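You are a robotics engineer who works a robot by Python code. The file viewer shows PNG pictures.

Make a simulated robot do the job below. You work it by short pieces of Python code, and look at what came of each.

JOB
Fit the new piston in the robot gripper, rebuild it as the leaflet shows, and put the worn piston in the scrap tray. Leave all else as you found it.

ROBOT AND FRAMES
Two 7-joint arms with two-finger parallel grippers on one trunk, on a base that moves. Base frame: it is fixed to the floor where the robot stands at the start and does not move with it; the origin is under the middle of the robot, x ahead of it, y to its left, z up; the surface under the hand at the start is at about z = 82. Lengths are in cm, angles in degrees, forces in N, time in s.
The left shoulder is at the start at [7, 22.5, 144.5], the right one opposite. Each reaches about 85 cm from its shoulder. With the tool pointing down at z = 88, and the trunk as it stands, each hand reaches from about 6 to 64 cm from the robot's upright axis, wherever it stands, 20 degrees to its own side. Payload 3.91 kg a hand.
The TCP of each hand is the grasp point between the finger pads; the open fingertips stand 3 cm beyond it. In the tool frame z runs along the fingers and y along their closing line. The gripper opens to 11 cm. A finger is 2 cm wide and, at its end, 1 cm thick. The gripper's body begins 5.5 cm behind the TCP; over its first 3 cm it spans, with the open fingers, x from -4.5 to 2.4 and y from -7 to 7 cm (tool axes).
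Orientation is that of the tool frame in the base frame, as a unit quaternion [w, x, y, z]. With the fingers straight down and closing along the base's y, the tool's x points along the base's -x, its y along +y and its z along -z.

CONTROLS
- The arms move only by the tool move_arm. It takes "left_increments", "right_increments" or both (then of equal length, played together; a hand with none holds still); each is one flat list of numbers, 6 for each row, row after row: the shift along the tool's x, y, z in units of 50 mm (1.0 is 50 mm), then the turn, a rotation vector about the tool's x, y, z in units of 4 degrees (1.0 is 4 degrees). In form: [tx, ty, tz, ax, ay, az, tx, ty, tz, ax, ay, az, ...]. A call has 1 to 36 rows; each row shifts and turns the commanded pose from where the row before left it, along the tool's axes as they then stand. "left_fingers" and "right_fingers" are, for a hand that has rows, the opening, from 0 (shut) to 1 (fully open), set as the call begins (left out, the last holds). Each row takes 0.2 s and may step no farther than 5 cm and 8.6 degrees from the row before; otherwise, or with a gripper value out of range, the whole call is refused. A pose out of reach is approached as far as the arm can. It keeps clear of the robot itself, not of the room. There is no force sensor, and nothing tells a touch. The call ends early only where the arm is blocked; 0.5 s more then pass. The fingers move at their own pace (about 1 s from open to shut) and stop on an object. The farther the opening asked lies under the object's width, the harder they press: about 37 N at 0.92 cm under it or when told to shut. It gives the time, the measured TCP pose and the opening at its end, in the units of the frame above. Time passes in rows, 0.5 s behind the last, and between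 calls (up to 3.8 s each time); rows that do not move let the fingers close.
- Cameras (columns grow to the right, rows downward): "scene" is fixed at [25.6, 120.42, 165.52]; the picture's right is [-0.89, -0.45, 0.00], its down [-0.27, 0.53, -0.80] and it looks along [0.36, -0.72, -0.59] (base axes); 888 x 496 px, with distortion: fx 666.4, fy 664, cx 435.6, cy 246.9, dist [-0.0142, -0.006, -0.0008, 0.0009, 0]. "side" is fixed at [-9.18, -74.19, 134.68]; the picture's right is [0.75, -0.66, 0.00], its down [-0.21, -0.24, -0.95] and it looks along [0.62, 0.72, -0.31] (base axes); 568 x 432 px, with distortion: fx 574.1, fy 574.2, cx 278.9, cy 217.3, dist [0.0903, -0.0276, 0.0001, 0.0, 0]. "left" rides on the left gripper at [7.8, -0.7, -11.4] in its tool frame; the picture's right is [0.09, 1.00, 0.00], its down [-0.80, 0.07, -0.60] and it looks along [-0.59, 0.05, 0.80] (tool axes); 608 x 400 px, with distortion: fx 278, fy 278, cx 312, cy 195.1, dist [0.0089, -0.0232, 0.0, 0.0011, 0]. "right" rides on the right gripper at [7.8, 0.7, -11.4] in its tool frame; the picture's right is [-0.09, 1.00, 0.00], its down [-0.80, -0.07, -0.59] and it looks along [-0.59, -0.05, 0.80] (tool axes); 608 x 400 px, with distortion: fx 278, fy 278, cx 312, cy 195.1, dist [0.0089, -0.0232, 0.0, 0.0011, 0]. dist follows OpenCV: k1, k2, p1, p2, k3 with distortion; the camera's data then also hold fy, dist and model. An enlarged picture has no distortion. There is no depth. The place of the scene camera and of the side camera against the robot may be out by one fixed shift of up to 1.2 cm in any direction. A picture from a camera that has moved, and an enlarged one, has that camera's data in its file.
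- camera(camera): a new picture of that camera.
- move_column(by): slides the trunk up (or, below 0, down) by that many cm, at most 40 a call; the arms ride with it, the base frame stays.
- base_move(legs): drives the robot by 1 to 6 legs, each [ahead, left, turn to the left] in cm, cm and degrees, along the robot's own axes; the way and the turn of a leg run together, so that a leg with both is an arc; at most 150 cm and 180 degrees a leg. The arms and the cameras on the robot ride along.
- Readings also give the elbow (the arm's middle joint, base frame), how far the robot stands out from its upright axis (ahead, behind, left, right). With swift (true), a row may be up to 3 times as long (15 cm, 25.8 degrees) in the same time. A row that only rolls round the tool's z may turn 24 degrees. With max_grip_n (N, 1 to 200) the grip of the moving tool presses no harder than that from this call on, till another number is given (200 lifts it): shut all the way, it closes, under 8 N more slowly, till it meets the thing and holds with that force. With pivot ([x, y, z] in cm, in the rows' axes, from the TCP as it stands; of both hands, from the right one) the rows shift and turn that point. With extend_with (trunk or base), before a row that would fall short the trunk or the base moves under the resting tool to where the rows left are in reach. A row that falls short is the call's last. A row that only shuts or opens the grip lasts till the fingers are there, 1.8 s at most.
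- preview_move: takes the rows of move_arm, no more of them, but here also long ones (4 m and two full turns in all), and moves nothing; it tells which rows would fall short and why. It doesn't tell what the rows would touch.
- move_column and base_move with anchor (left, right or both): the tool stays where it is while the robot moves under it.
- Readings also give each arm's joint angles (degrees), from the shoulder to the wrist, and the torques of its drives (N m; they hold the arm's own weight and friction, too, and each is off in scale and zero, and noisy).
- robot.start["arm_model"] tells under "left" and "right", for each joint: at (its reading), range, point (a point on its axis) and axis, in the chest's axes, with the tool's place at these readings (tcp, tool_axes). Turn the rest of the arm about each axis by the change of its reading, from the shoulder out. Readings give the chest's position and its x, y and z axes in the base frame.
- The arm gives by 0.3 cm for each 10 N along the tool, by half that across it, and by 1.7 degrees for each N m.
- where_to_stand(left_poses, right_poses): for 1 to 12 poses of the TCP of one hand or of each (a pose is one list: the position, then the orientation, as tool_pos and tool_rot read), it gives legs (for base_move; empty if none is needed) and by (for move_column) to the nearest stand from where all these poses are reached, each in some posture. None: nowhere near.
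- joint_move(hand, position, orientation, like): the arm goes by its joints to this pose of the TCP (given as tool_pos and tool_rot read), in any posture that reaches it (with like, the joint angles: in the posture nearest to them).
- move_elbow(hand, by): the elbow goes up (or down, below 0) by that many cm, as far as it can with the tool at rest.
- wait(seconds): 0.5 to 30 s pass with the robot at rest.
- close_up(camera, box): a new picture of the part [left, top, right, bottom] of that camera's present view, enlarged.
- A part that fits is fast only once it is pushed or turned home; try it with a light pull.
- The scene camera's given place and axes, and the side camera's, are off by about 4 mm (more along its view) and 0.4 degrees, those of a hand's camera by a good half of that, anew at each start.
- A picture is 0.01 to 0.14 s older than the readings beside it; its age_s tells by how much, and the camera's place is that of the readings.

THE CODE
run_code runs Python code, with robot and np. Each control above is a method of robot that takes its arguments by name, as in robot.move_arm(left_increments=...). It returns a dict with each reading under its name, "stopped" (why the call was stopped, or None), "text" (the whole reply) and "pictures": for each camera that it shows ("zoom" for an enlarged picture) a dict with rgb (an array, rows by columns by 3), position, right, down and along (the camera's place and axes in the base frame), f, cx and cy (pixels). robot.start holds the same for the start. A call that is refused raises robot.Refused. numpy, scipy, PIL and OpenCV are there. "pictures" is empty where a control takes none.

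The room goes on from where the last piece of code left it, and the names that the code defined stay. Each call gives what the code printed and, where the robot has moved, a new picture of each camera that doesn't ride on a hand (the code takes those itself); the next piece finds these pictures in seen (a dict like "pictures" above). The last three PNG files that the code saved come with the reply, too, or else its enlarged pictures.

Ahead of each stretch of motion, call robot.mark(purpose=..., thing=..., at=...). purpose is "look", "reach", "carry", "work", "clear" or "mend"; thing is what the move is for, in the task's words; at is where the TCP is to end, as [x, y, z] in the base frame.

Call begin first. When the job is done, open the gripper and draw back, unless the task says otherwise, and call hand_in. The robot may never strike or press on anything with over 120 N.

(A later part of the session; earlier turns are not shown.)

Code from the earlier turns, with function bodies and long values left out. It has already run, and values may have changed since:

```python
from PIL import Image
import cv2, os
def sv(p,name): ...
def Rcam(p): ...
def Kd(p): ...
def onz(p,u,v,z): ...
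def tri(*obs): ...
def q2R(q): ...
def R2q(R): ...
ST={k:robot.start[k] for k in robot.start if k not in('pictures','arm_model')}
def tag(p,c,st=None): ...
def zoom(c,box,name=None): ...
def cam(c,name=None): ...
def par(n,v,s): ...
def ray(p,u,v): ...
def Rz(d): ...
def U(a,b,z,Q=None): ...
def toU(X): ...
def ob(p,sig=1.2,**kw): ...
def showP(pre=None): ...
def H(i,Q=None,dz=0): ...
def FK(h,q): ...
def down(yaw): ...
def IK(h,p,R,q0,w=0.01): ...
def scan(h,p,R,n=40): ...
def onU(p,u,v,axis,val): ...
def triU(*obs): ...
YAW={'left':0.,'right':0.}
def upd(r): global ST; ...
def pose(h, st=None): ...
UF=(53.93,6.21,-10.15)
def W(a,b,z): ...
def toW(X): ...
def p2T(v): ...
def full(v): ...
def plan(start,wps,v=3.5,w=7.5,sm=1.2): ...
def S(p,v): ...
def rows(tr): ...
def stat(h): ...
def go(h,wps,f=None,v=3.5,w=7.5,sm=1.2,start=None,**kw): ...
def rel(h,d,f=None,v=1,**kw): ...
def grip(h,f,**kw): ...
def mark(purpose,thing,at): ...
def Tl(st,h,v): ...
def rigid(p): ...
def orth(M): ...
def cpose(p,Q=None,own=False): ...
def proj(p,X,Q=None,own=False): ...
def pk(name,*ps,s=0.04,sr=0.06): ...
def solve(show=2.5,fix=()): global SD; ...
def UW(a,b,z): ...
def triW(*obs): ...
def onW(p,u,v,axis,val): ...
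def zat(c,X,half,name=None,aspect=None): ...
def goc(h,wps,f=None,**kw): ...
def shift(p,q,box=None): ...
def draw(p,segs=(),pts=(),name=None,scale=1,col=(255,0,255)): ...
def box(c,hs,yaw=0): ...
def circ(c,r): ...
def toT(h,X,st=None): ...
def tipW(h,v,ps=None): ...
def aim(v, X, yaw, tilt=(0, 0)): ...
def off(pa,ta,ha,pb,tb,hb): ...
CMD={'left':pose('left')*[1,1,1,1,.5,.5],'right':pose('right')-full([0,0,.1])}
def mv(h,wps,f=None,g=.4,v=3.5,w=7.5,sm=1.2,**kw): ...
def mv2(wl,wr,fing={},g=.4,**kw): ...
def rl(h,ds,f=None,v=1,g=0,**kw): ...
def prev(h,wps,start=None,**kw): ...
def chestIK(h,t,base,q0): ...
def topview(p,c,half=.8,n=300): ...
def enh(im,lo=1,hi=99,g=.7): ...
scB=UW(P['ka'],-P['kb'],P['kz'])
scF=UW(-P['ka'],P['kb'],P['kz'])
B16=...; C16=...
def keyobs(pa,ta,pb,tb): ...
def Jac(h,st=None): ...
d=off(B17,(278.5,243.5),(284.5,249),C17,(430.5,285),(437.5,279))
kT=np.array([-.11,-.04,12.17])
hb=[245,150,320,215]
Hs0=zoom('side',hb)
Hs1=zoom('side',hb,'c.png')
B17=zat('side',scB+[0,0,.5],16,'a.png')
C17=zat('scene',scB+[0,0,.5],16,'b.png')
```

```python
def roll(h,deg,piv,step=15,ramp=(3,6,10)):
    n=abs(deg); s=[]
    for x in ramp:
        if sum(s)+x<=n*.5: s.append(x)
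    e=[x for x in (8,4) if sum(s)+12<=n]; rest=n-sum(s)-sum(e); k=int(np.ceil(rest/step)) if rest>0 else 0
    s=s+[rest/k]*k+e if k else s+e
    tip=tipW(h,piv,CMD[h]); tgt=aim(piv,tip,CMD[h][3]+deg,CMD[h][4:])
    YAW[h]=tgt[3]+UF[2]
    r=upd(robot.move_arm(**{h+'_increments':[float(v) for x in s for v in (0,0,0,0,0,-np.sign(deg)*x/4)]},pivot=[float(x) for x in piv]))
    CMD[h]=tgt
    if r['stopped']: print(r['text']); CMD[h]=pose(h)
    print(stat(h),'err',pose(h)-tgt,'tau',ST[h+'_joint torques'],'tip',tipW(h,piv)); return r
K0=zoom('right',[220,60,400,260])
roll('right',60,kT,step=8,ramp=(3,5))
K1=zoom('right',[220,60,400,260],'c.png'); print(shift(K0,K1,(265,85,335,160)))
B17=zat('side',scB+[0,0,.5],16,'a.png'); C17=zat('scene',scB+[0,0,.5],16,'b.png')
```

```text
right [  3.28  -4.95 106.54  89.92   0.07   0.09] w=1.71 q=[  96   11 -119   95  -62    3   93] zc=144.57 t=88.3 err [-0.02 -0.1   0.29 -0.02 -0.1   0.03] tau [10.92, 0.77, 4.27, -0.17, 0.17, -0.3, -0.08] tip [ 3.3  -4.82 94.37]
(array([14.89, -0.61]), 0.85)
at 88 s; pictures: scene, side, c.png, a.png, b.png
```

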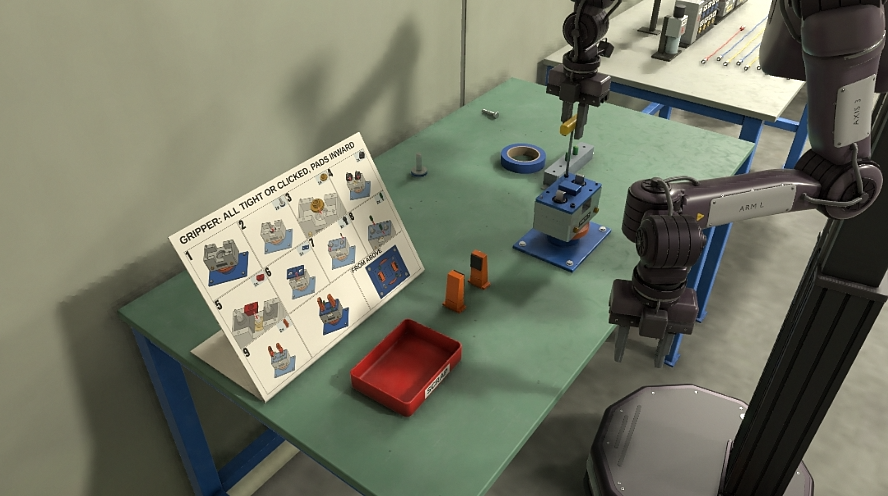

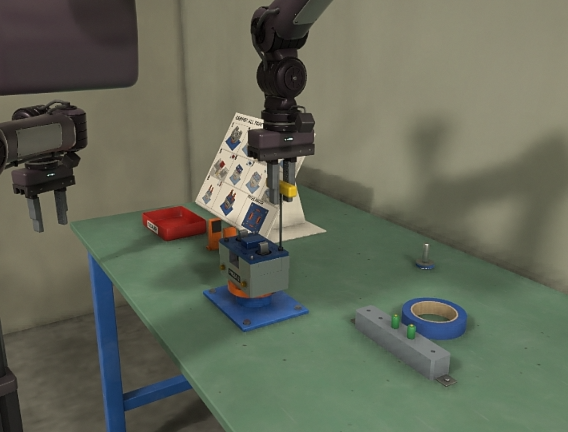

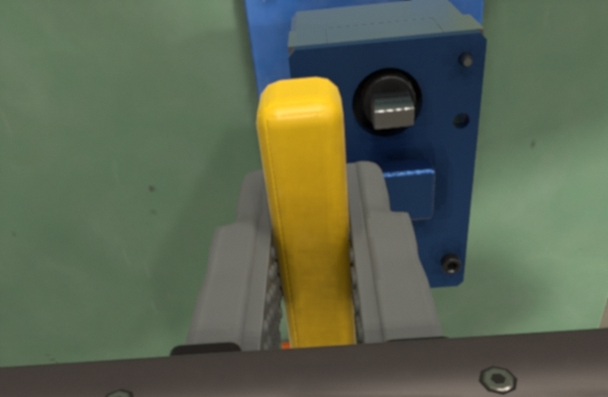

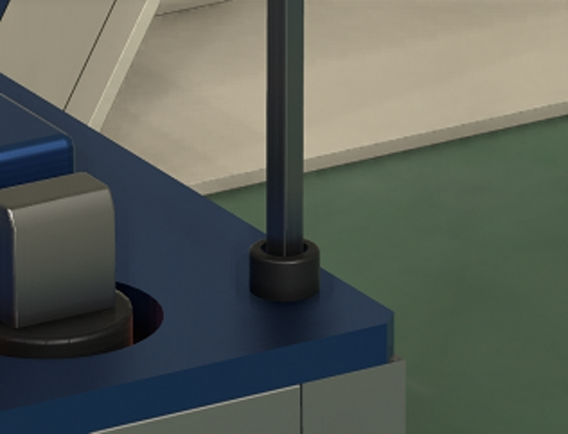

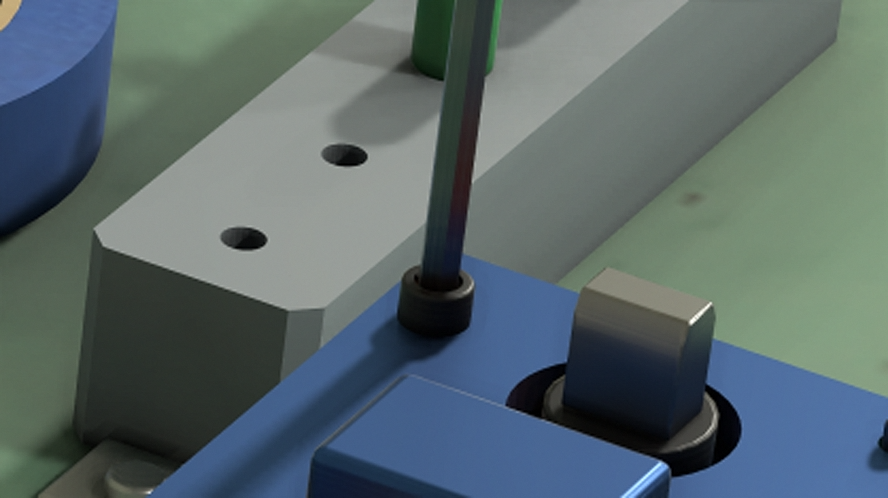

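```python
B16r=B16;C16r=C16
def rise(ref,now,box=(248,262,322,306)): 
    s,c=shift(ref,now,box); return round(-s[1]*105/now['f']/.92,3),round(s[0],1),c
print('rise',rise(B16,B17))
t=robot.preview_move(right_increments=[0,0,0,0,0,-2]*30)['text'];print(t)
if t.startswith('every'):
    roll('right',240,kT,step=15)
    B17=zat('side',scB+[0,0,.5],16,'a.png'); C17=zat('scene',scB+[0,0,.5],16,'b.png'); print('rise',rise(B16,B17))
    K1=zoom('right',[220,60,400,260],'c.png')
```

```text
rise (np.float64(0.012), np.float64(-0.0), 0.98)
every row is in reach
right [  3.18  -4.65 106.59 330.02   0.1    0.56] w=1.72 q=[ 105    5 -131   96  -49   11 -140] zc=144.41 t=92.5 err [-0.09  0.    0.34  0.08 -0.07  0.5 ] tau [10.07, 1.11, 3.85, -1.64, 0.06, -0.59, -0.12] tip [ 3.14 -4.72 94.42]
rise (np.float64(0.078), np.float64(-0.1), 0.96)
at 92 s; pictures: scene, side, a.png, b.png, c.png
```

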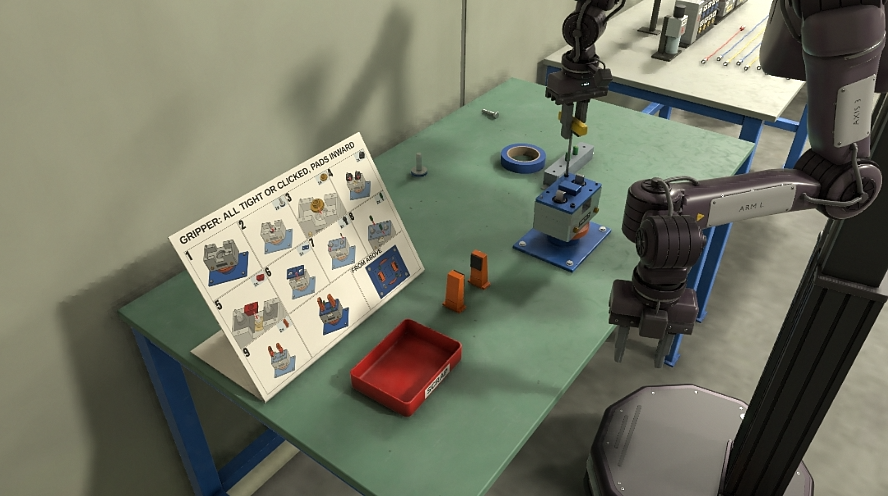

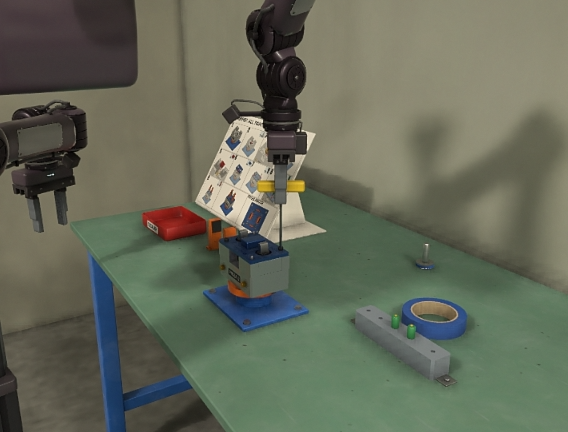

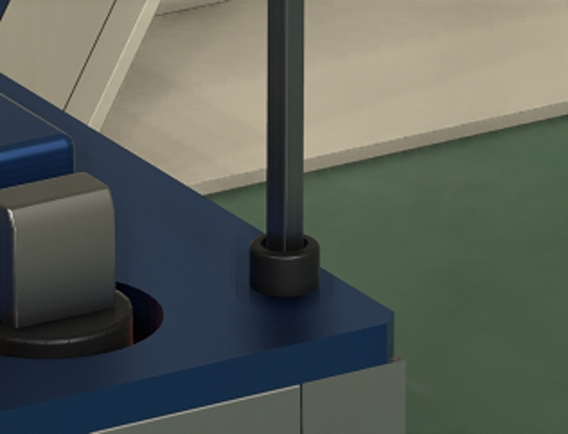

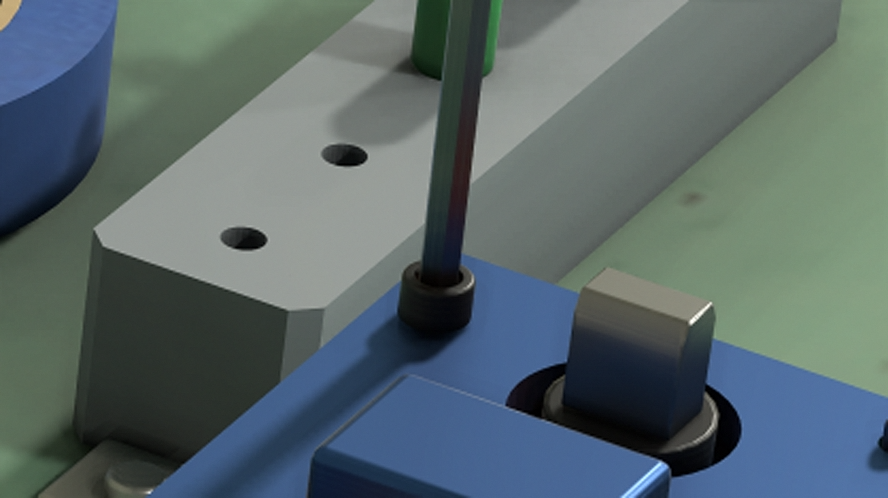

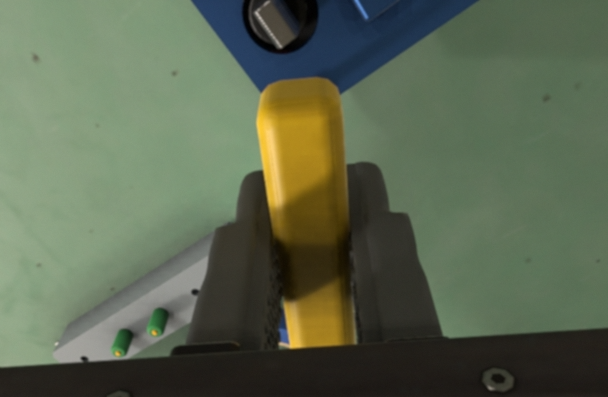

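```python
def strip(p,c,zs,half=.9,n=181):
    o,_=cpose(p); v=np.array(c[:2])-toW(o)[:2]; v/=np.linalg.norm(v); t=np.array([v[1],-v[0]])
    s=np.linspace(-half,half,n); S_,Z_=np.meshgrid(s,zs)
    X=np.array([UF[0],UF[1],0])+np.c_[c[0]+S_.ravel()*t[0],c[1]+S_.ravel()*t[1],Z_.ravel()]@Rz(UF[2]).T
    uv=proj(p,X).reshape(len(zs),n,2).astype(np.float32)
    return cv2.remap(p['rgb'],uv[...,0],uv[...,1],cv2.INTER_CUBIC),s,t
def edges(p,c,z0,z1,w0,w1,rng_=.5):
    half=rng_+w1/2+.05; im,s,t=strip(p,c,np.linspace(z1,z0,40),half,int(half*200)+1)
    f=np.log(im.astype(float)+12); g=np.linalg.norm(np.gradient(cv2.GaussianBlur(f,(0,0),1.0),axis=1),axis=2)
    g=np.minimum(g,.12).mean(0); ds=s[1]-s[0]; best=(0,0,0)
    for k in range(int(w0/ds),int(w1/ds)+1):
        sc=np.sqrt(g[:-k]*g[k:]); i=sc.argmax()
        if sc[i]>best[0]: best=(sc[i],i,k)
    _,i,k=best; vis=im.copy(); vis[:6,[i,i+k]]=(255,0,255); vis[-6:,[i,i+k]]=(255,0,255)
    return (s[i]+s[i+k])/2,k*ds,t,vis
def shaft(c,z0,z1,w0=.47,w1=.62,half=16,zc=None,save=True):
    cz=np.array([c[0],c[1],zc or (z0+z1)/2-.5]); ps=[zat('side',cz,half),zat('scene',cz,half)]
    r=[edges(p,c,z0,z1,w0,w1) for p in ps]
    d=np.linalg.solve(np.array([r[0][2],r[1][2]]),[r[0][0],r[1][0]])
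    if save:
        top=np.hstack([ps[0]['rgb'][:434,84:484],ps[1]['rgb'][32:466,244:644]])
        bot=np.hstack([cv2.resize(x[3],(400,80),interpolation=cv2.INTER_NEAREST) for x in r])
        Image.fromarray(np.vstack([top,bot])).save(save if isinstance(save,str) else 'a.png')
    print(f'  shaft off {d} widths {r[0][1]:.2f} {r[1][1]:.2f}'); return d
cB=np.array([3.22,-4.83,94.76])
print('in socket:'); d0=shaft(cB,95.2,96.2,save='b.png')
rl('right',[S((0,0,.95),.4)])
roll('right',-300,kT,step=22,ramp=(8,15))
d=shaft(cB,95.6,96.6)
Hs2=zoom('side',hb); print(shift(Hs1,Hs2,(150,130,330,300)))
```

```text
in socket:
  shaft off [ 0.01 -0.01] widths 0.48 0.47
right [  3.25  -4.67 107.27 330.16   0.13   0.09] w=1.72 q=[ 106    5 -130   98  -50   11 -140] zc=144.5 t=93.5 err [-0.01 -0.02  0.07  0.23 -0.04  0.03]
right [  3.36  -4.79 107.25  30.19   0.03   0.25] w=1.72 q=[  87   15 -106   93  -73   -4  148] zc=144.6 t=97.3 err [ 0.13 -0.03  0.05  0.25 -0.14  0.19] tau [12.26, 0.61, 6.99, 0.9, 0.01, 0.03, -0.23] tip [ 3.42 -4.77 95.08]
  shaft off [ 0.08 -0.04] widths 0.48 0.48
(array([  1.72, -26.58]), 0.93)
at 97 s; pictures: scene, side, b.png, a.png
```

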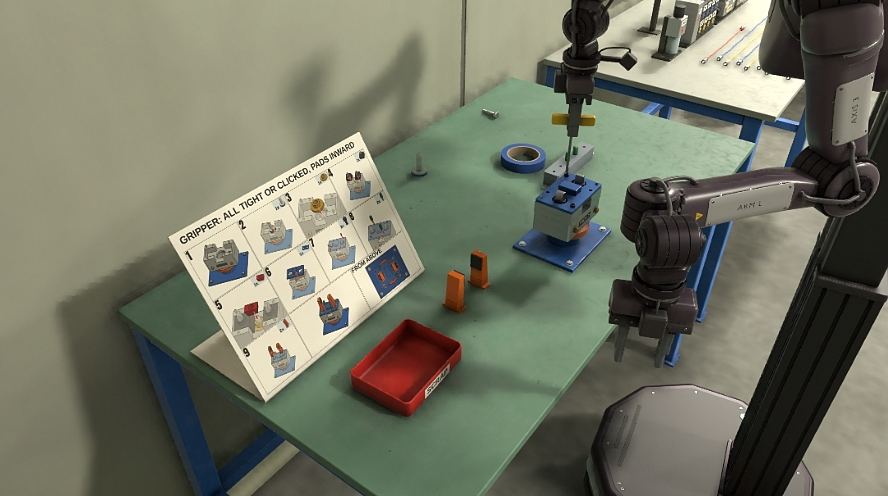

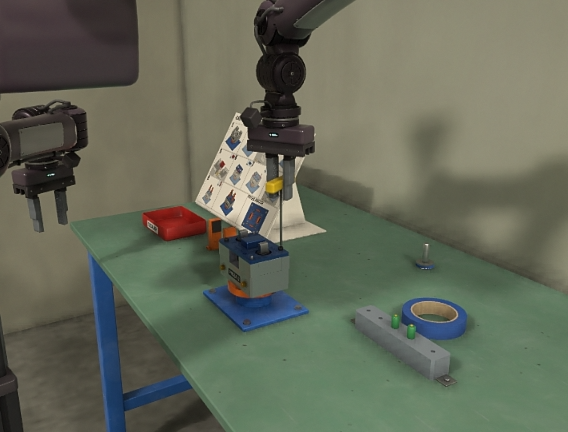

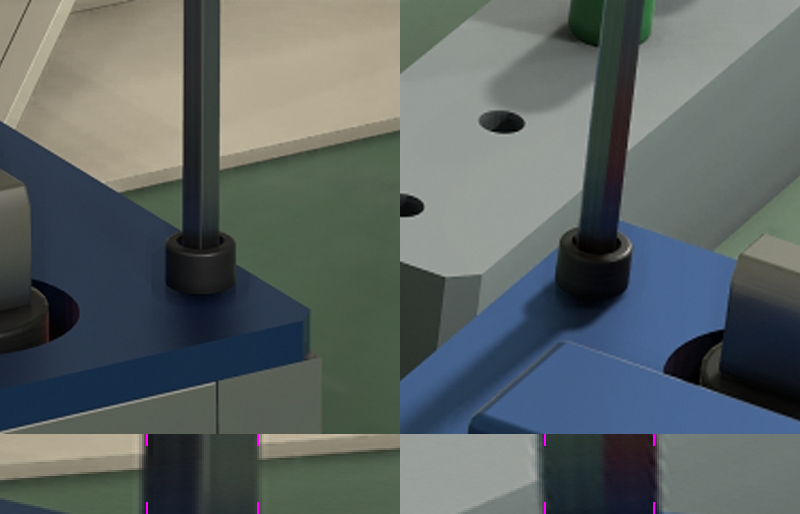

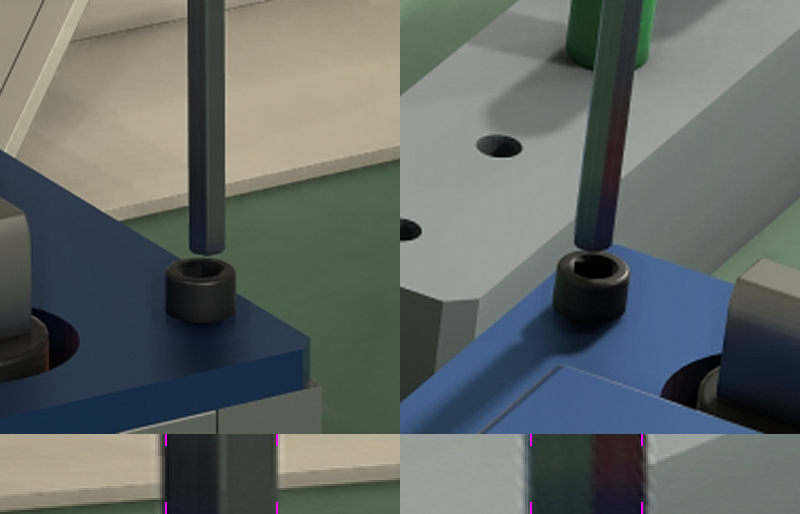

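```python
def seat(c,top,dyaw=0,maxn=6,h='right',depth=.4):
    z0,z1=top+.7,top+1.7
    d=shaft(c,z0,z1,save=False); tz=tipW(h,kT)[2]
    q=CMD[h]; tip=tipW(h,kT,q); tgt=aim(kT,tip+[-d[0]*.7,-d[1]*.7,0],q[3]+dyaw,q[4:]); dz=top-.2-(tz+tip[2])/2
    mv(h,[S(tgt+full([0,0,dz*.3]),.2),S(tgt+full([0,0,dz]),.25)],g=0)
    for i in range(maxn):
        d=shaft(c,z0,z1,zc=top+.3); tz=tipW(h,kT)[2]; print('  depth',round(top-tz,2))
        if np.linalg.norm(d)<.065:
            want=top-depth-.12; dz=want-tipW(h,kT,CMD[h])[2]
            rl(h,[S((0,0,dz),.2)]); tz=tipW(h,kT)[2]; d=shaft(c,z0,z1,zc=top+.3); print('  pressed depth',round(top-tz,2))
            if top-tz>depth-.17 and np.linalg.norm(d)<.07: return True
            if np.linalg.norm(d)<.07: return False
            rl(h,[S((-d[0]*.9,-d[1]*.9,-dz),.15)])
        else: rl(h,[S((-d[0]*.9,-d[1]*.9,0),.06)])
    return False
Image.fromarray(enh(topview(zat('scene',cB,15),cB+[0,0,.08]))).save('b.png')
ok=seat(cB,94.84,dyaw=-8); print(ok)
```

```text
shaft off [ 0.08 -0.05] widths 0.48 0.48
right [  3.    -4.66 106.93  22.2   -0.11  -0.03] w=1.72 q=[  85   15 -105   93  -74   -6  156] zc=144.6 t=98.3 err [-0.17  0.05  0.14  0.26 -0.28 -0.09]
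  shaft off [-0.04  0.09] widths 0.48 0.46
  depth 0.08
right [  3.2   -4.72 106.88  22.2   -0.03   0.11] w=1.72 q=[  85   15 -105   93  -74   -5  156] zc=144.6 t=98.9 err [-0.01  0.07  0.09  0.26 -0.2   0.05]
  shaft off [-0.    0.03] widths 0.48 0.46
  depth 0.13
right [  3.22  -4.71 106.73  22.08  -0.1    0.33] w=1.72 q=[  85   15 -106   92  -73   -5  155] zc=144.6 t=99.7 err [ 0.01  0.09  0.24  0.15 -0.27  0.27]
  shaft off [-0.    0.03] widths 0.48 0.46
  pressed depth 0.28
True
at 100 s; pictures: scene, side, b.png, a.png
```

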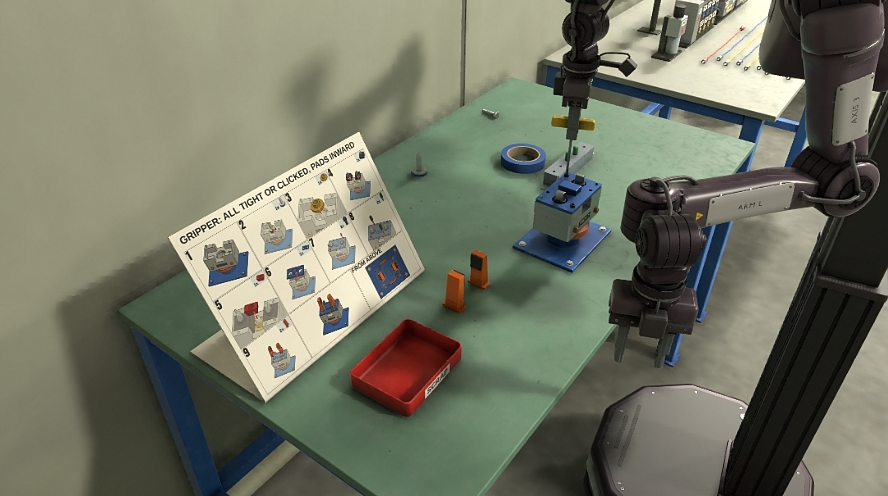

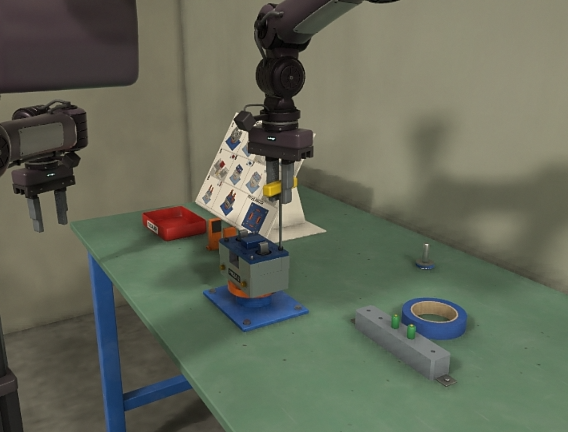

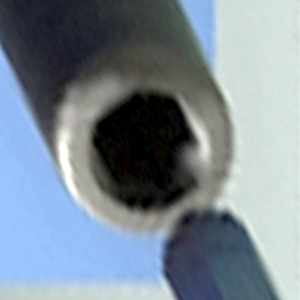

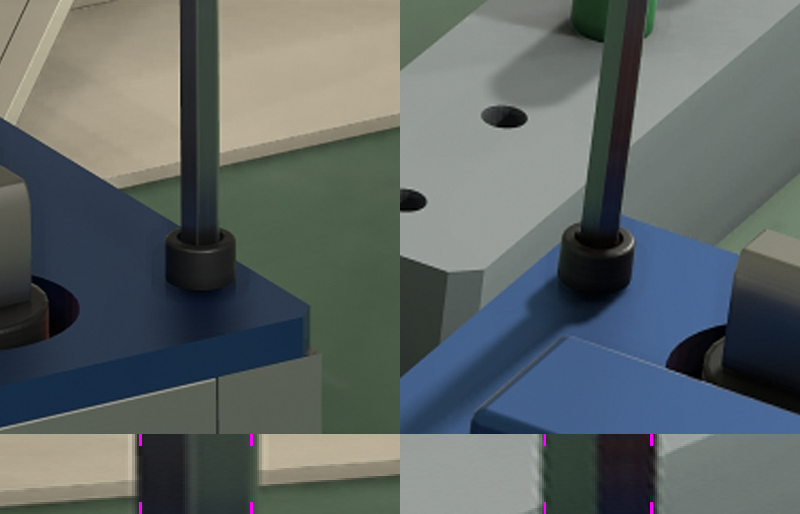

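```python
roll('right',308,kT,step=16)
B17=zat('side',scB+[0,0,.5],16,'a.png'); C17=zat('scene',scB+[0,0,.5],16,'b.png'); print('rise',rise(B16,B17),rise(B16,B17,(246,255,322,285)))
```

```text
right [  3.1   -4.74 106.76 330.16  -0.23   0.04] w=1.71 q=[ 107    4 -132   97  -47   12 -138] zc=144.42 t=104.6 err [-0.15 -0.04  0.27  0.23 -0.4  -0.02] tau [11.27, 0.75, 3.93, -1.39, 0.24, -0.4, -0.13] tip [ 3.17 -4.87 94.59]
rise (np.float64(0.161), np.float64(-0.2), 0.92) (np.float64(0.161), np.float64(-0.2), 0.91)
at 105 s; pictures: scene, side, a.png, b.png
```

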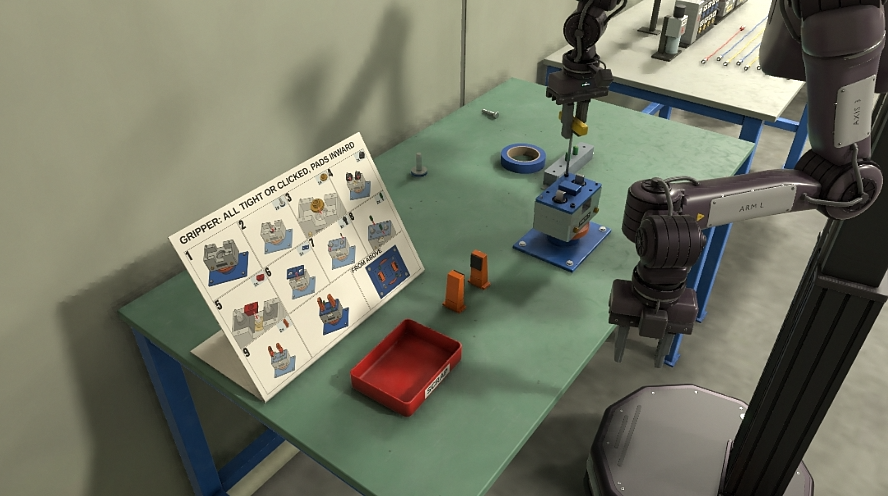

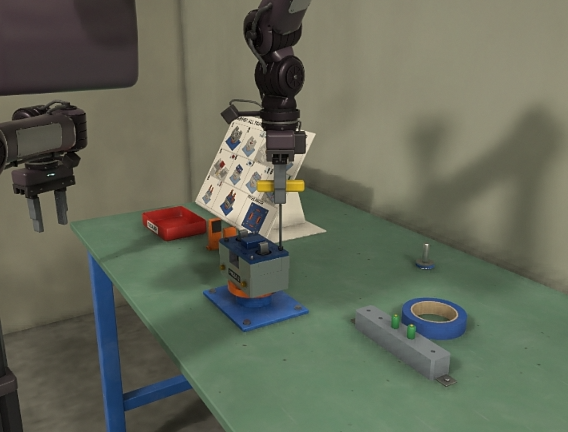

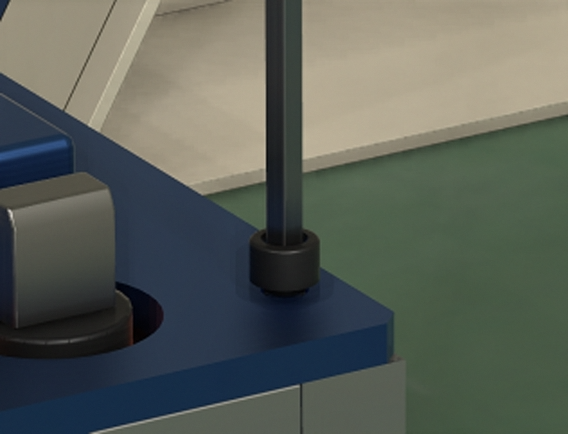

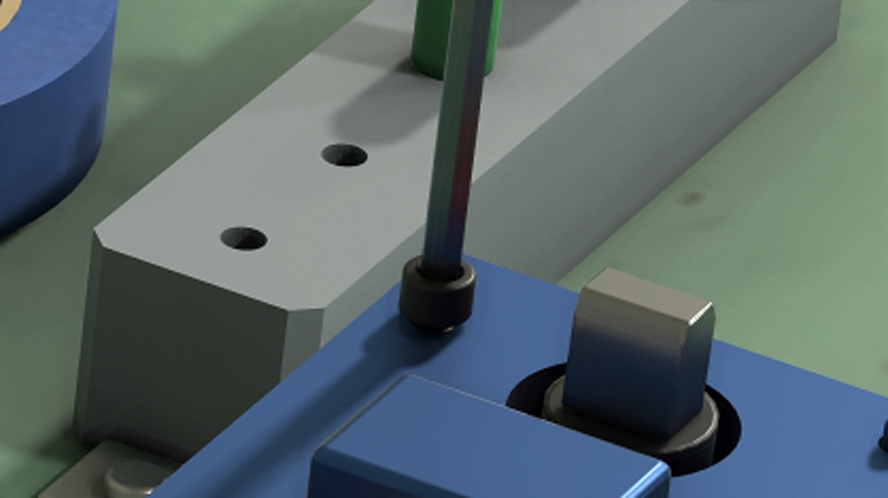

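```python
def stroke(c,top,y0=20,y1=330,step=16):
    rl('right',[S((0,0,.85),.4)])
    roll('right',y0-CMD['right'][3],kT,step=22,ramp=(8,15))
    ok=seat(c,top); print('seated',ok)
    if ok: roll('right',y1-CMD['right'][3],kT,step=step)
    return ok
if stroke(cB,94.92):
    B17=zat('side',scB+[0,0,.5],16,'a.png'); C17=zat('scene',scB+[0,0,.5],16,'b.png'); print('rise',rise(B16,B17),rise(B16,B17,(246,255,322,285)))
```

```text
right [  3.23  -4.88 107.51 329.8    0.09  -0.13] w=1.71 q=[ 108    4 -132   99  -48   12 -138] zc=144.4 t=105.8 err [-0.02 -0.18  0.17 -0.14 -0.08 -0.2 ]
right [  3.13  -4.79 107.31  20.48  -0.17   0.19] w=1.71 q=[  85   16 -104   93  -75   -5  158] zc=144.43 t=109.7 err [-0.07 -0.   -0.03  0.48 -0.34  0.13] tau [12.39, 0.11, 6.47, 1.04, -0.07, -0.09, -0.21] tip [ 3.21 -4.83 95.14]
  shaft off [-0.03 -0.04] widths 0.49 0.46
right [  3.09  -4.78 107.03  20.02  -0.17   0.19] w=1.71 q=[  85   15 -104   93  -75   -6  158] zc=144.43 t=110.9 err [-0.14 -0.02  0.12  0.02 -0.34  0.13]
  shaft off [ 0.01 -0.02] widths 0.50 0.46
  depth 0.06
right [  3.13  -4.76 106.69  20.02  -0.14   0.08] w=1.72 q=[  85   15 -105   93  -74   -6  158] zc=144.43 t=111.7 err [-0.1   0.    0.12  0.02 -0.31  0.02]
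  shaft off [-0.    0.03] widths 0.49 0.46
  pressed depth 0.4
seated True
right [  3.15  -4.68 106.8  330.02   0.08   0.45] w=1.71 q=[ 105    5 -131   97  -49   11 -140] zc=144.5 t=116.5 err [-0.11 -0.    0.23  0.02 -0.09  0.39] tau [11.18, 0.59, 3.92, -1.1, -0.21, -0.16, -0.21] tip [ 3.13 -4.75 94.63]
rise (np.float64(0.247), np.float64(-0.3), 0.89) (np.float64(0.244), np.float64(-0.2), 0.88)
at 117 s; pictures: scene, side, a.png, b.png
```

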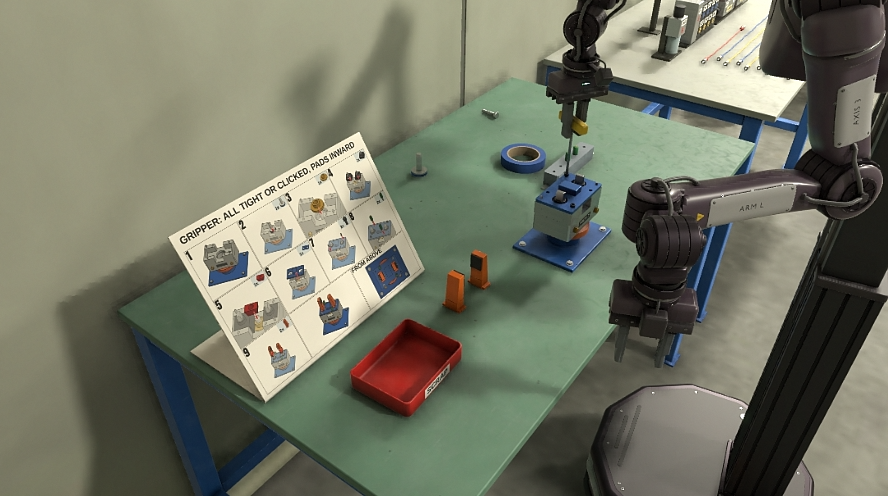

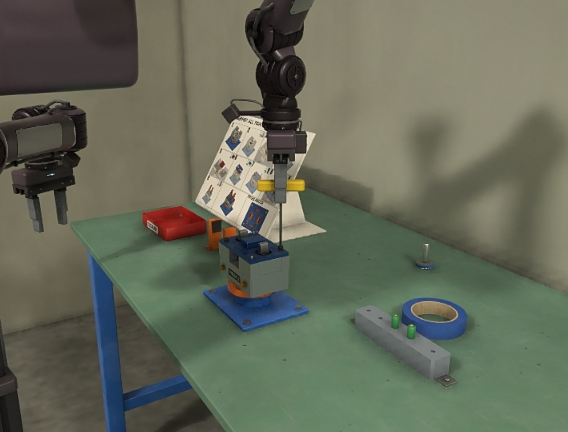

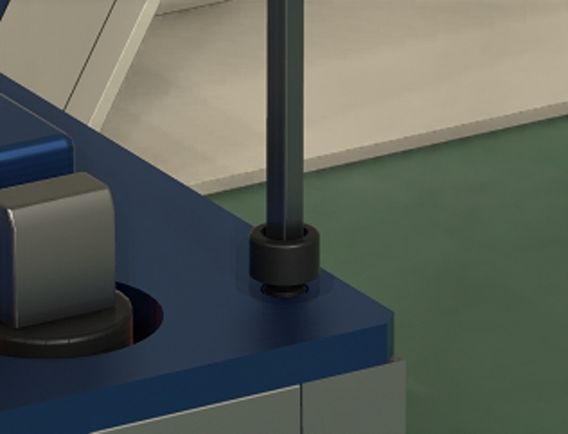

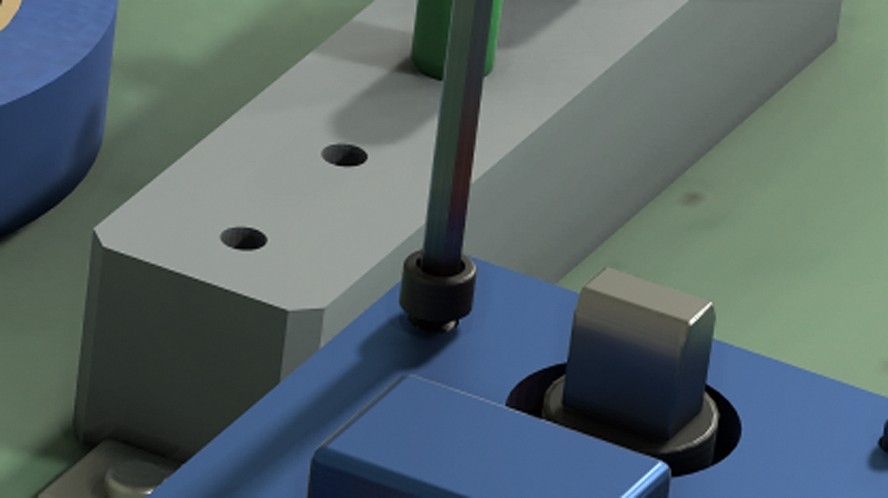

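```python
if stroke(cB,95.0):
    B17=zat('side',scB+[0,0,.5],16,'a.png'); C17=zat('scene',scB+[0,0,.5],16,'b.png'); print('rise',rise(B16,B17),rise(B16,B17,(246,255,322,285)))
```

```text
right [  3.14  -4.75 107.36 330.27   0.13   0.09] w=1.71 q=[ 106    5 -130   98  -49   11 -139] zc=144.5 t=117.5 err [-0.13 -0.08 -0.06  0.27 -0.04  0.03]
right [  3.16  -4.8  107.41  20.25  -0.17   0.19] w=1.71 q=[  87   15 -106   93  -74   -4  158] zc=144.38 t=121.2 err [-0.06 -0.03 -0.01  0.25 -0.34  0.13] tau [11.63, -0.29, 6.49, 0.76, -0.11, -0.05, -0.15] tip [ 3.24 -4.83 95.24]
  shaft off [0.03 0.04] widths 0.48 0.46
right [  3.11  -4.76 107.04  20.13  -0.11  -0.03] w=1.71 q=[  86   15 -106   93  -73   -5  158] zc=144.38 t=122.4 err [-0.1   0.04  0.06  0.13 -0.28 -0.09]
  shaft off [-0.01  0.04] widths 0.49 0.46
  depth 0.13
right [  3.12  -4.77 107.03  20.13  -0.14   0.08] w=1.71 q=[  86   15 -106   93  -73   -5  158] zc=144.55 t=123.1 err [-0.09  0.03  0.38  0.13 -0.31  0.02]
  shaft off [0.   0.02] widths 0.50 0.46
  pressed depth 0.14
seated False
at 123 s; pictures: scene, side, a.png
```

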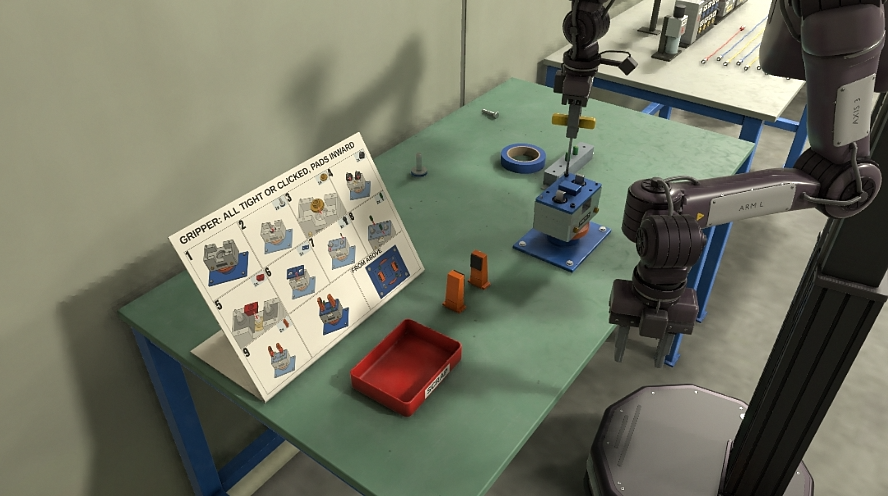

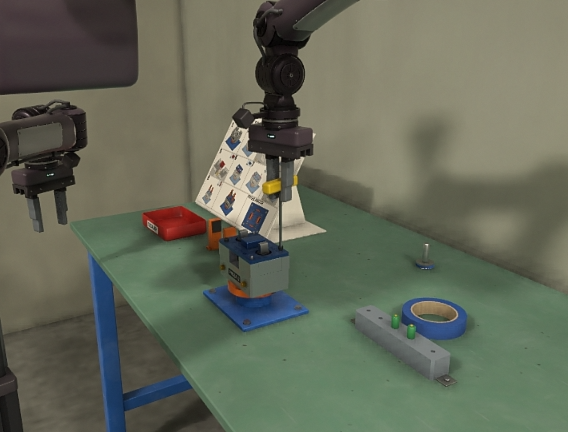

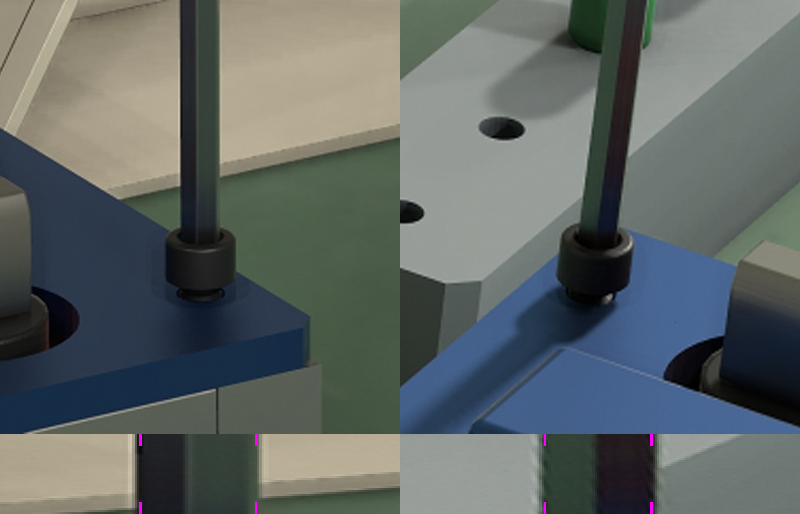

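```python
roll('right',310,kT,step=16)
B17=zat('side',scB+[0,0,.5],16,'a.png'); C17=zat('scene',scB+[0,0,.5],16,'b.png'); print('rise',rise(B16,B17),rise(B16,B17,(246,255,322,285)))
```

```text
right [  3.15  -4.69 106.93 330.38   0.21  -0.15] w=1.71 q=[ 107    4 -133   98  -47   12 -138] zc=144.3 t=128.2 err [-0.1   0.01  0.28  0.38  0.03 -0.21] tau [10.4, 1.19, 3.45, -0.97, -0.15, -0.13, -0.26] tip [ 3.25 -4.73 94.76]
rise (np.float64(0.33), np.float64(-0.3), 0.87) (np.float64(0.327), np.float64(-0.3), 0.88)
at 128 s; pictures: scene, side, a.png, b.png
```

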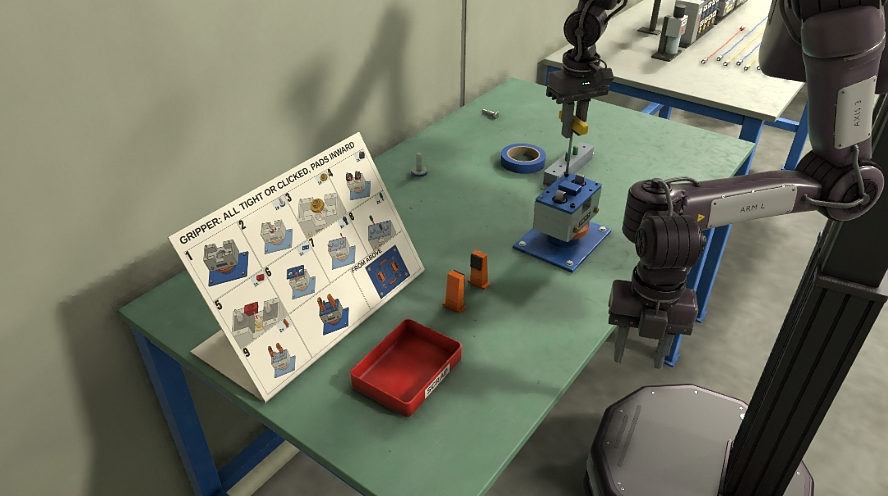

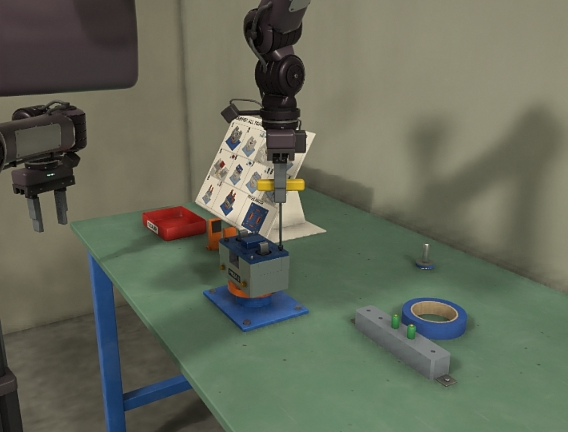

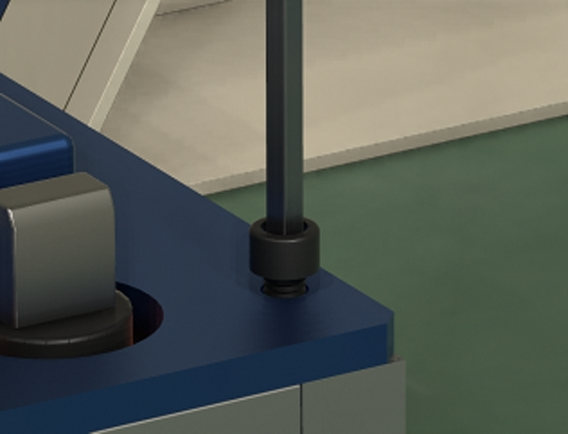

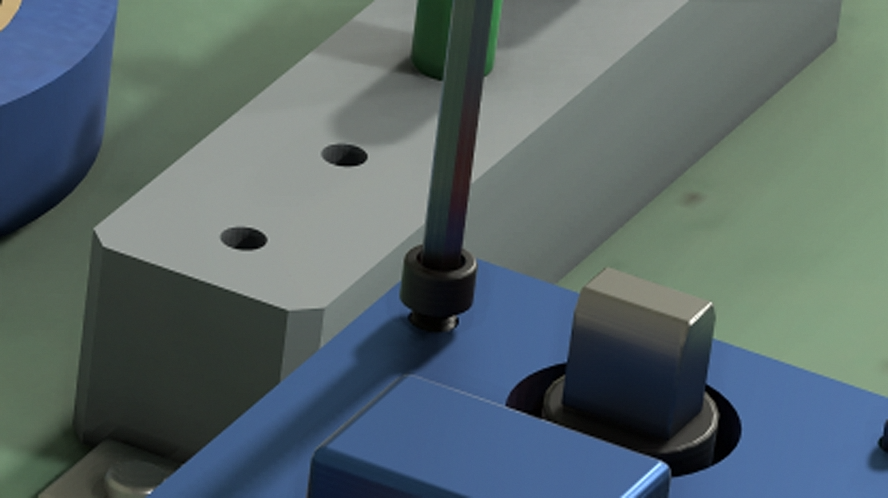

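```python
import io,contextlib
def seat(c,top,dyaw=0,maxn=6,h='right',depth=.36):
    z0,z1=top+.7,top+1.7
    d=shaft(c,z0,z1,save=False); tz=tipW(h,kT)[2]
    q=CMD[h]; tip=tipW(h,kT,q); tgt=aim(kT,tip+[-d[0]*.7,-d[1]*.7,0],q[3]+dyaw,q[4:]); dz=top-.25-tip[2]
    mv(h,[S(tgt+full([0,0,dz*.3]),.2),S(tgt+full([0,0,dz]),.25)],g=0)
    for i in range(maxn):
        d=shaft(c,z0,z1,zc=top+.3); tz=tipW(h,kT)[2]; print('  depth',round(top-tz,2))
        if np.linalg.norm(d)<.07:
            dz=top-depth-.16-tipW(h,kT,CMD[h])[2]
            rl(h,[S((0,0,dz),.2)]); tz=tipW(h,kT)[2]; d=shaft(c,z0,z1,zc=top+.3); print('  pressed depth',round(top-tz,2))
            if np.linalg.norm(d)<.075: return True
            rl(h,[S((-d[0]*.9,-d[1]*.9,-dz),.15)])
        else: rl(h,[S((-d[0]*.9,-d[1]*.9,0),.06)])
    return False
def quiet(f,*a,**k):
    b=io.StringIO()
    with contextlib.redirect_stdout(b): r=f(*a,**k)
    global LAST; LAST=b.getvalue()
    if 'STOPPED' in LAST: print(LAST); raise RuntimeError('stopped')
    return r
rs=0.33
for i in range(3):
    ok=quiet(stroke,cB,94.76+rs); print(ok,LAST.count('shaft off'),LAST.strip().split('\n')[-1])
    if not ok: print(LAST);break
    B17=zat('side',scB+[0,0,.5],16,'a.png'); C17=zat('scene',scB+[0,0,.5],16,'b.png'); r=rise(B16,B17,(246,255,322,285)); print('rise',r)
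    inc=r[0]-rs; rs=r[0]
    if inc<.07: break
```

```text
True 3 right [  3.18  -4.77 107.05 330.53   0.32  -0.17] w=1.71 q=[ 106    6 -131   98  -49   10 -140] zc=144.58 t=139.7 err [-0.08 -0.02  0.31  0.53  0.15 -0.23] tau [11.11, 1.7, 3.8, -1.26, -0.3, -0.05, -0.21] tip [ 3.29 -4.8  94.88]
rise (np.float64(0.409), np.float64(-0.2), 0.88)
True 3 right [  3.16  -4.73 107.09 330.38   0.34  -0.06] w=1.71 q=[ 107    4 -133   98  -47   11 -138] zc=144.63 t=151.5 err [-0.02  0.04  0.27  0.38  0.17 -0.12] tau [10.43, 0.23, 3.34, -0.43, -0.36, 0.17, -0.19] tip [ 3.25 -4.74 94.92]
rise (np.float64(0.493), np.float64(-0.2), 0.88)
True 4 right [  3.23  -4.78 107.1  330.27   0.28   0.3 ] w=1.71 q=[ 106    5 -131   98  -49   11 -139] zc=144.53 t=163.9 err [ 0.   -0.13  0.2   0.27  0.11  0.24] tau [11.62, 1.35, 4.72, -1.37, 0.05, -0.13, -0.03] tip [ 3.24 -4.8  94.93]
rise (np.float64(0.506), np.float64(2.0), 0.87)
at 164 s; pictures: scene, side, a.png, b.png
```

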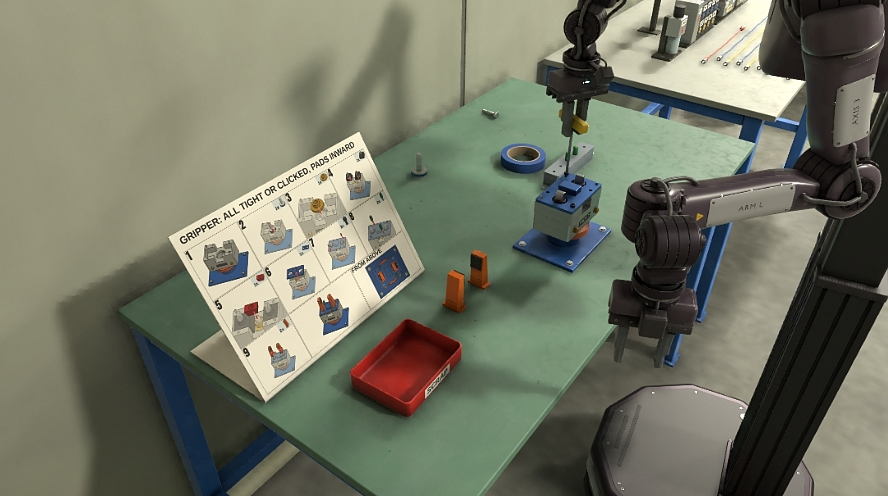

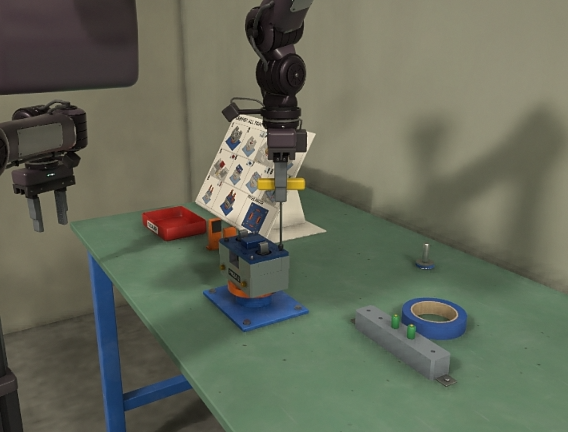

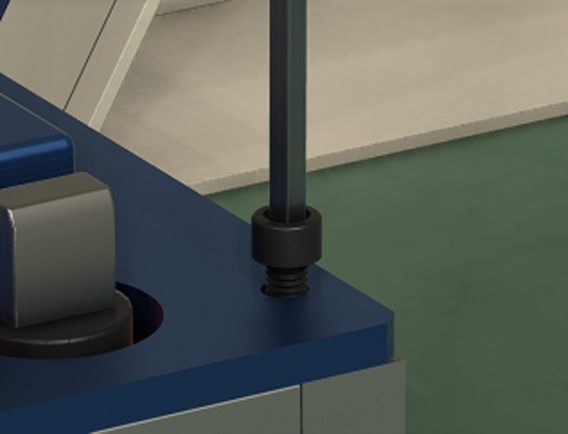

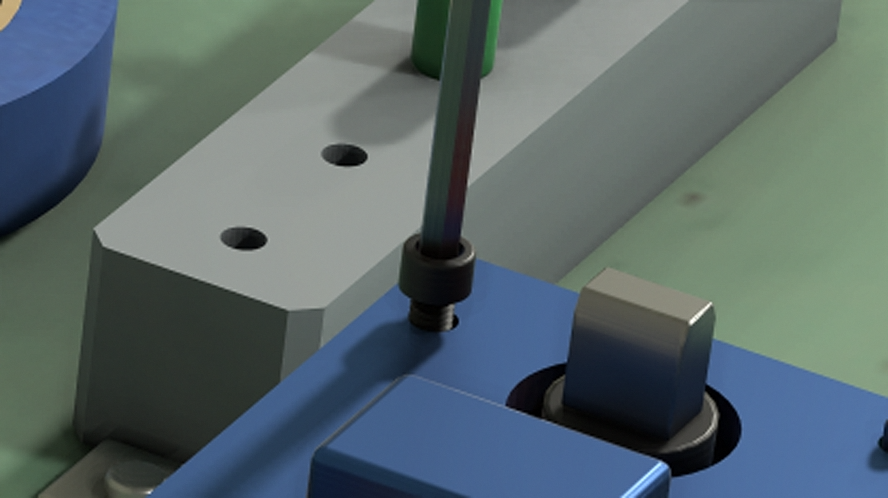

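```python
cF=np.array([-3.24,4.78,94.76])
FB=zat('side',scF+[0,0,.5],16); FC=zat('scene',scF+[0,0,.5],16)
mark('carry','hex key to the front screw',aim(kT,cF,30))
rl('right',[S((0,0,1.0),.4),S((0,0,2.4),.8)],g=.3)
t=aim(kT,cF+[0,0,.6],30)
w=[(t[0]+1,t[1]-1.5,109.4,75),(t[0],t[1],109.2,38),S(t+full([0,0,.8]),.7),S(t,.4)]
tt=prev('right',w,w=8.4);print(tt)
```

```text
right [  3.32  -4.77 109.32 330.16   0.25   0.07] w=1.72 q=[ 109    6 -129  100  -50   13 -138] zc=144.48 t=165.6 err [ 0.09 -0.12  0.02  0.16  0.07  0.01]
every row is in reach
at 166 s; pictures: scene, side, 376_zoom.png, 377_zoom.png
```

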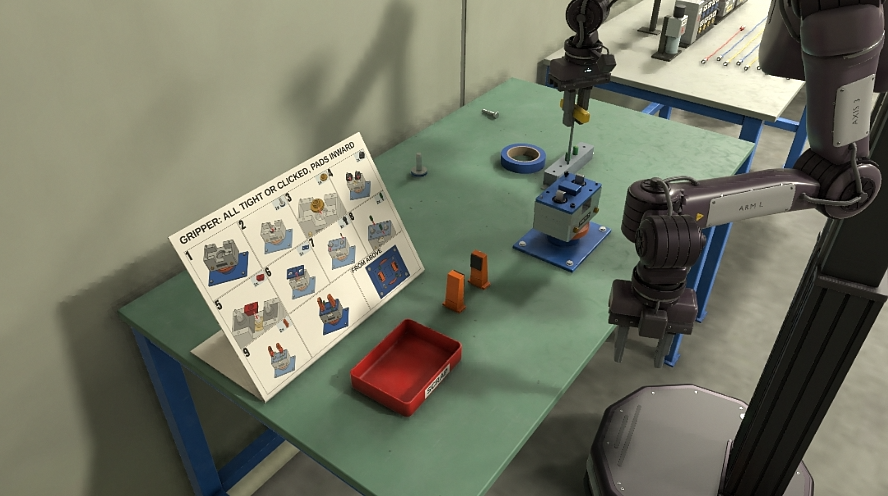

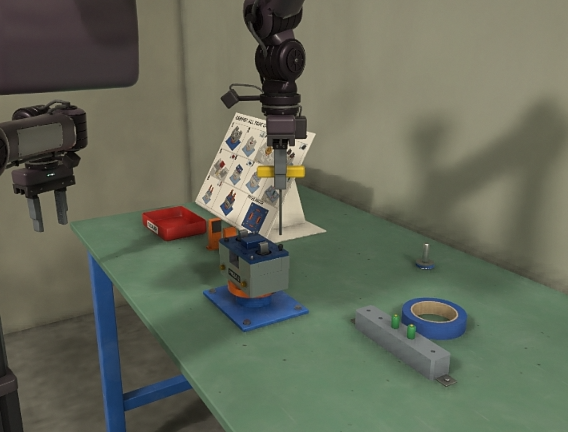

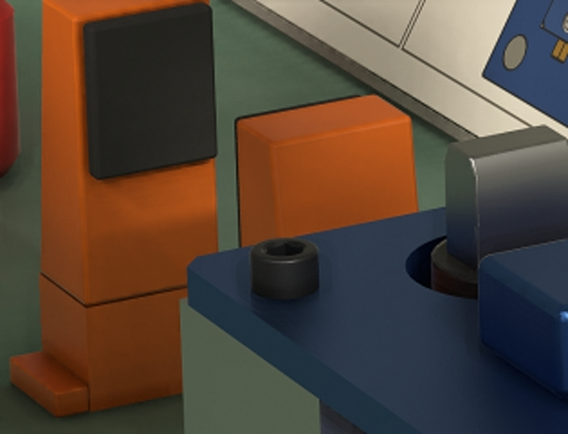

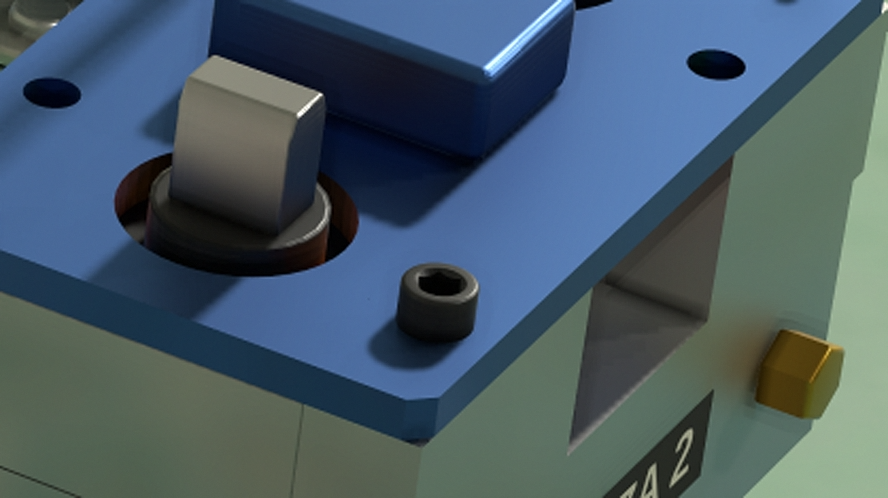

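```python
cF,e=triW((FB,285.5,249.5),(FC,441,279)); print(cF,e); cF=np.array(cF)
t=aim(kT,cF+[0,0,.5],30)
w=[(t[0],t[1],109.3,45),S(t+full([0,0,.8]),.7),S(t,.4)]
mv('right',w,w=8.4)
d=shaft(cF,95.6,96.6,zc=95.2); print(ST['right_joint angles'])
```

```text
[-3.27  4.72 94.75] [0. 0.]
right [ -3.57   4.84 107.67  30.66  -0.32  -0.12] w=1.72 q=[  88   -4 -108   87  -72   -1  161] zc=144.39 t=174.1 err [-0.18  0.14  0.25  0.66 -0.32 -0.12]
  shaft off [-0.18 -0.03] widths 0.47 0.52
[88.3, -4.3, -108.0, 87.0, -72.4, -0.9, 161.0]
at 174 s; pictures: scene, side, a.png
```

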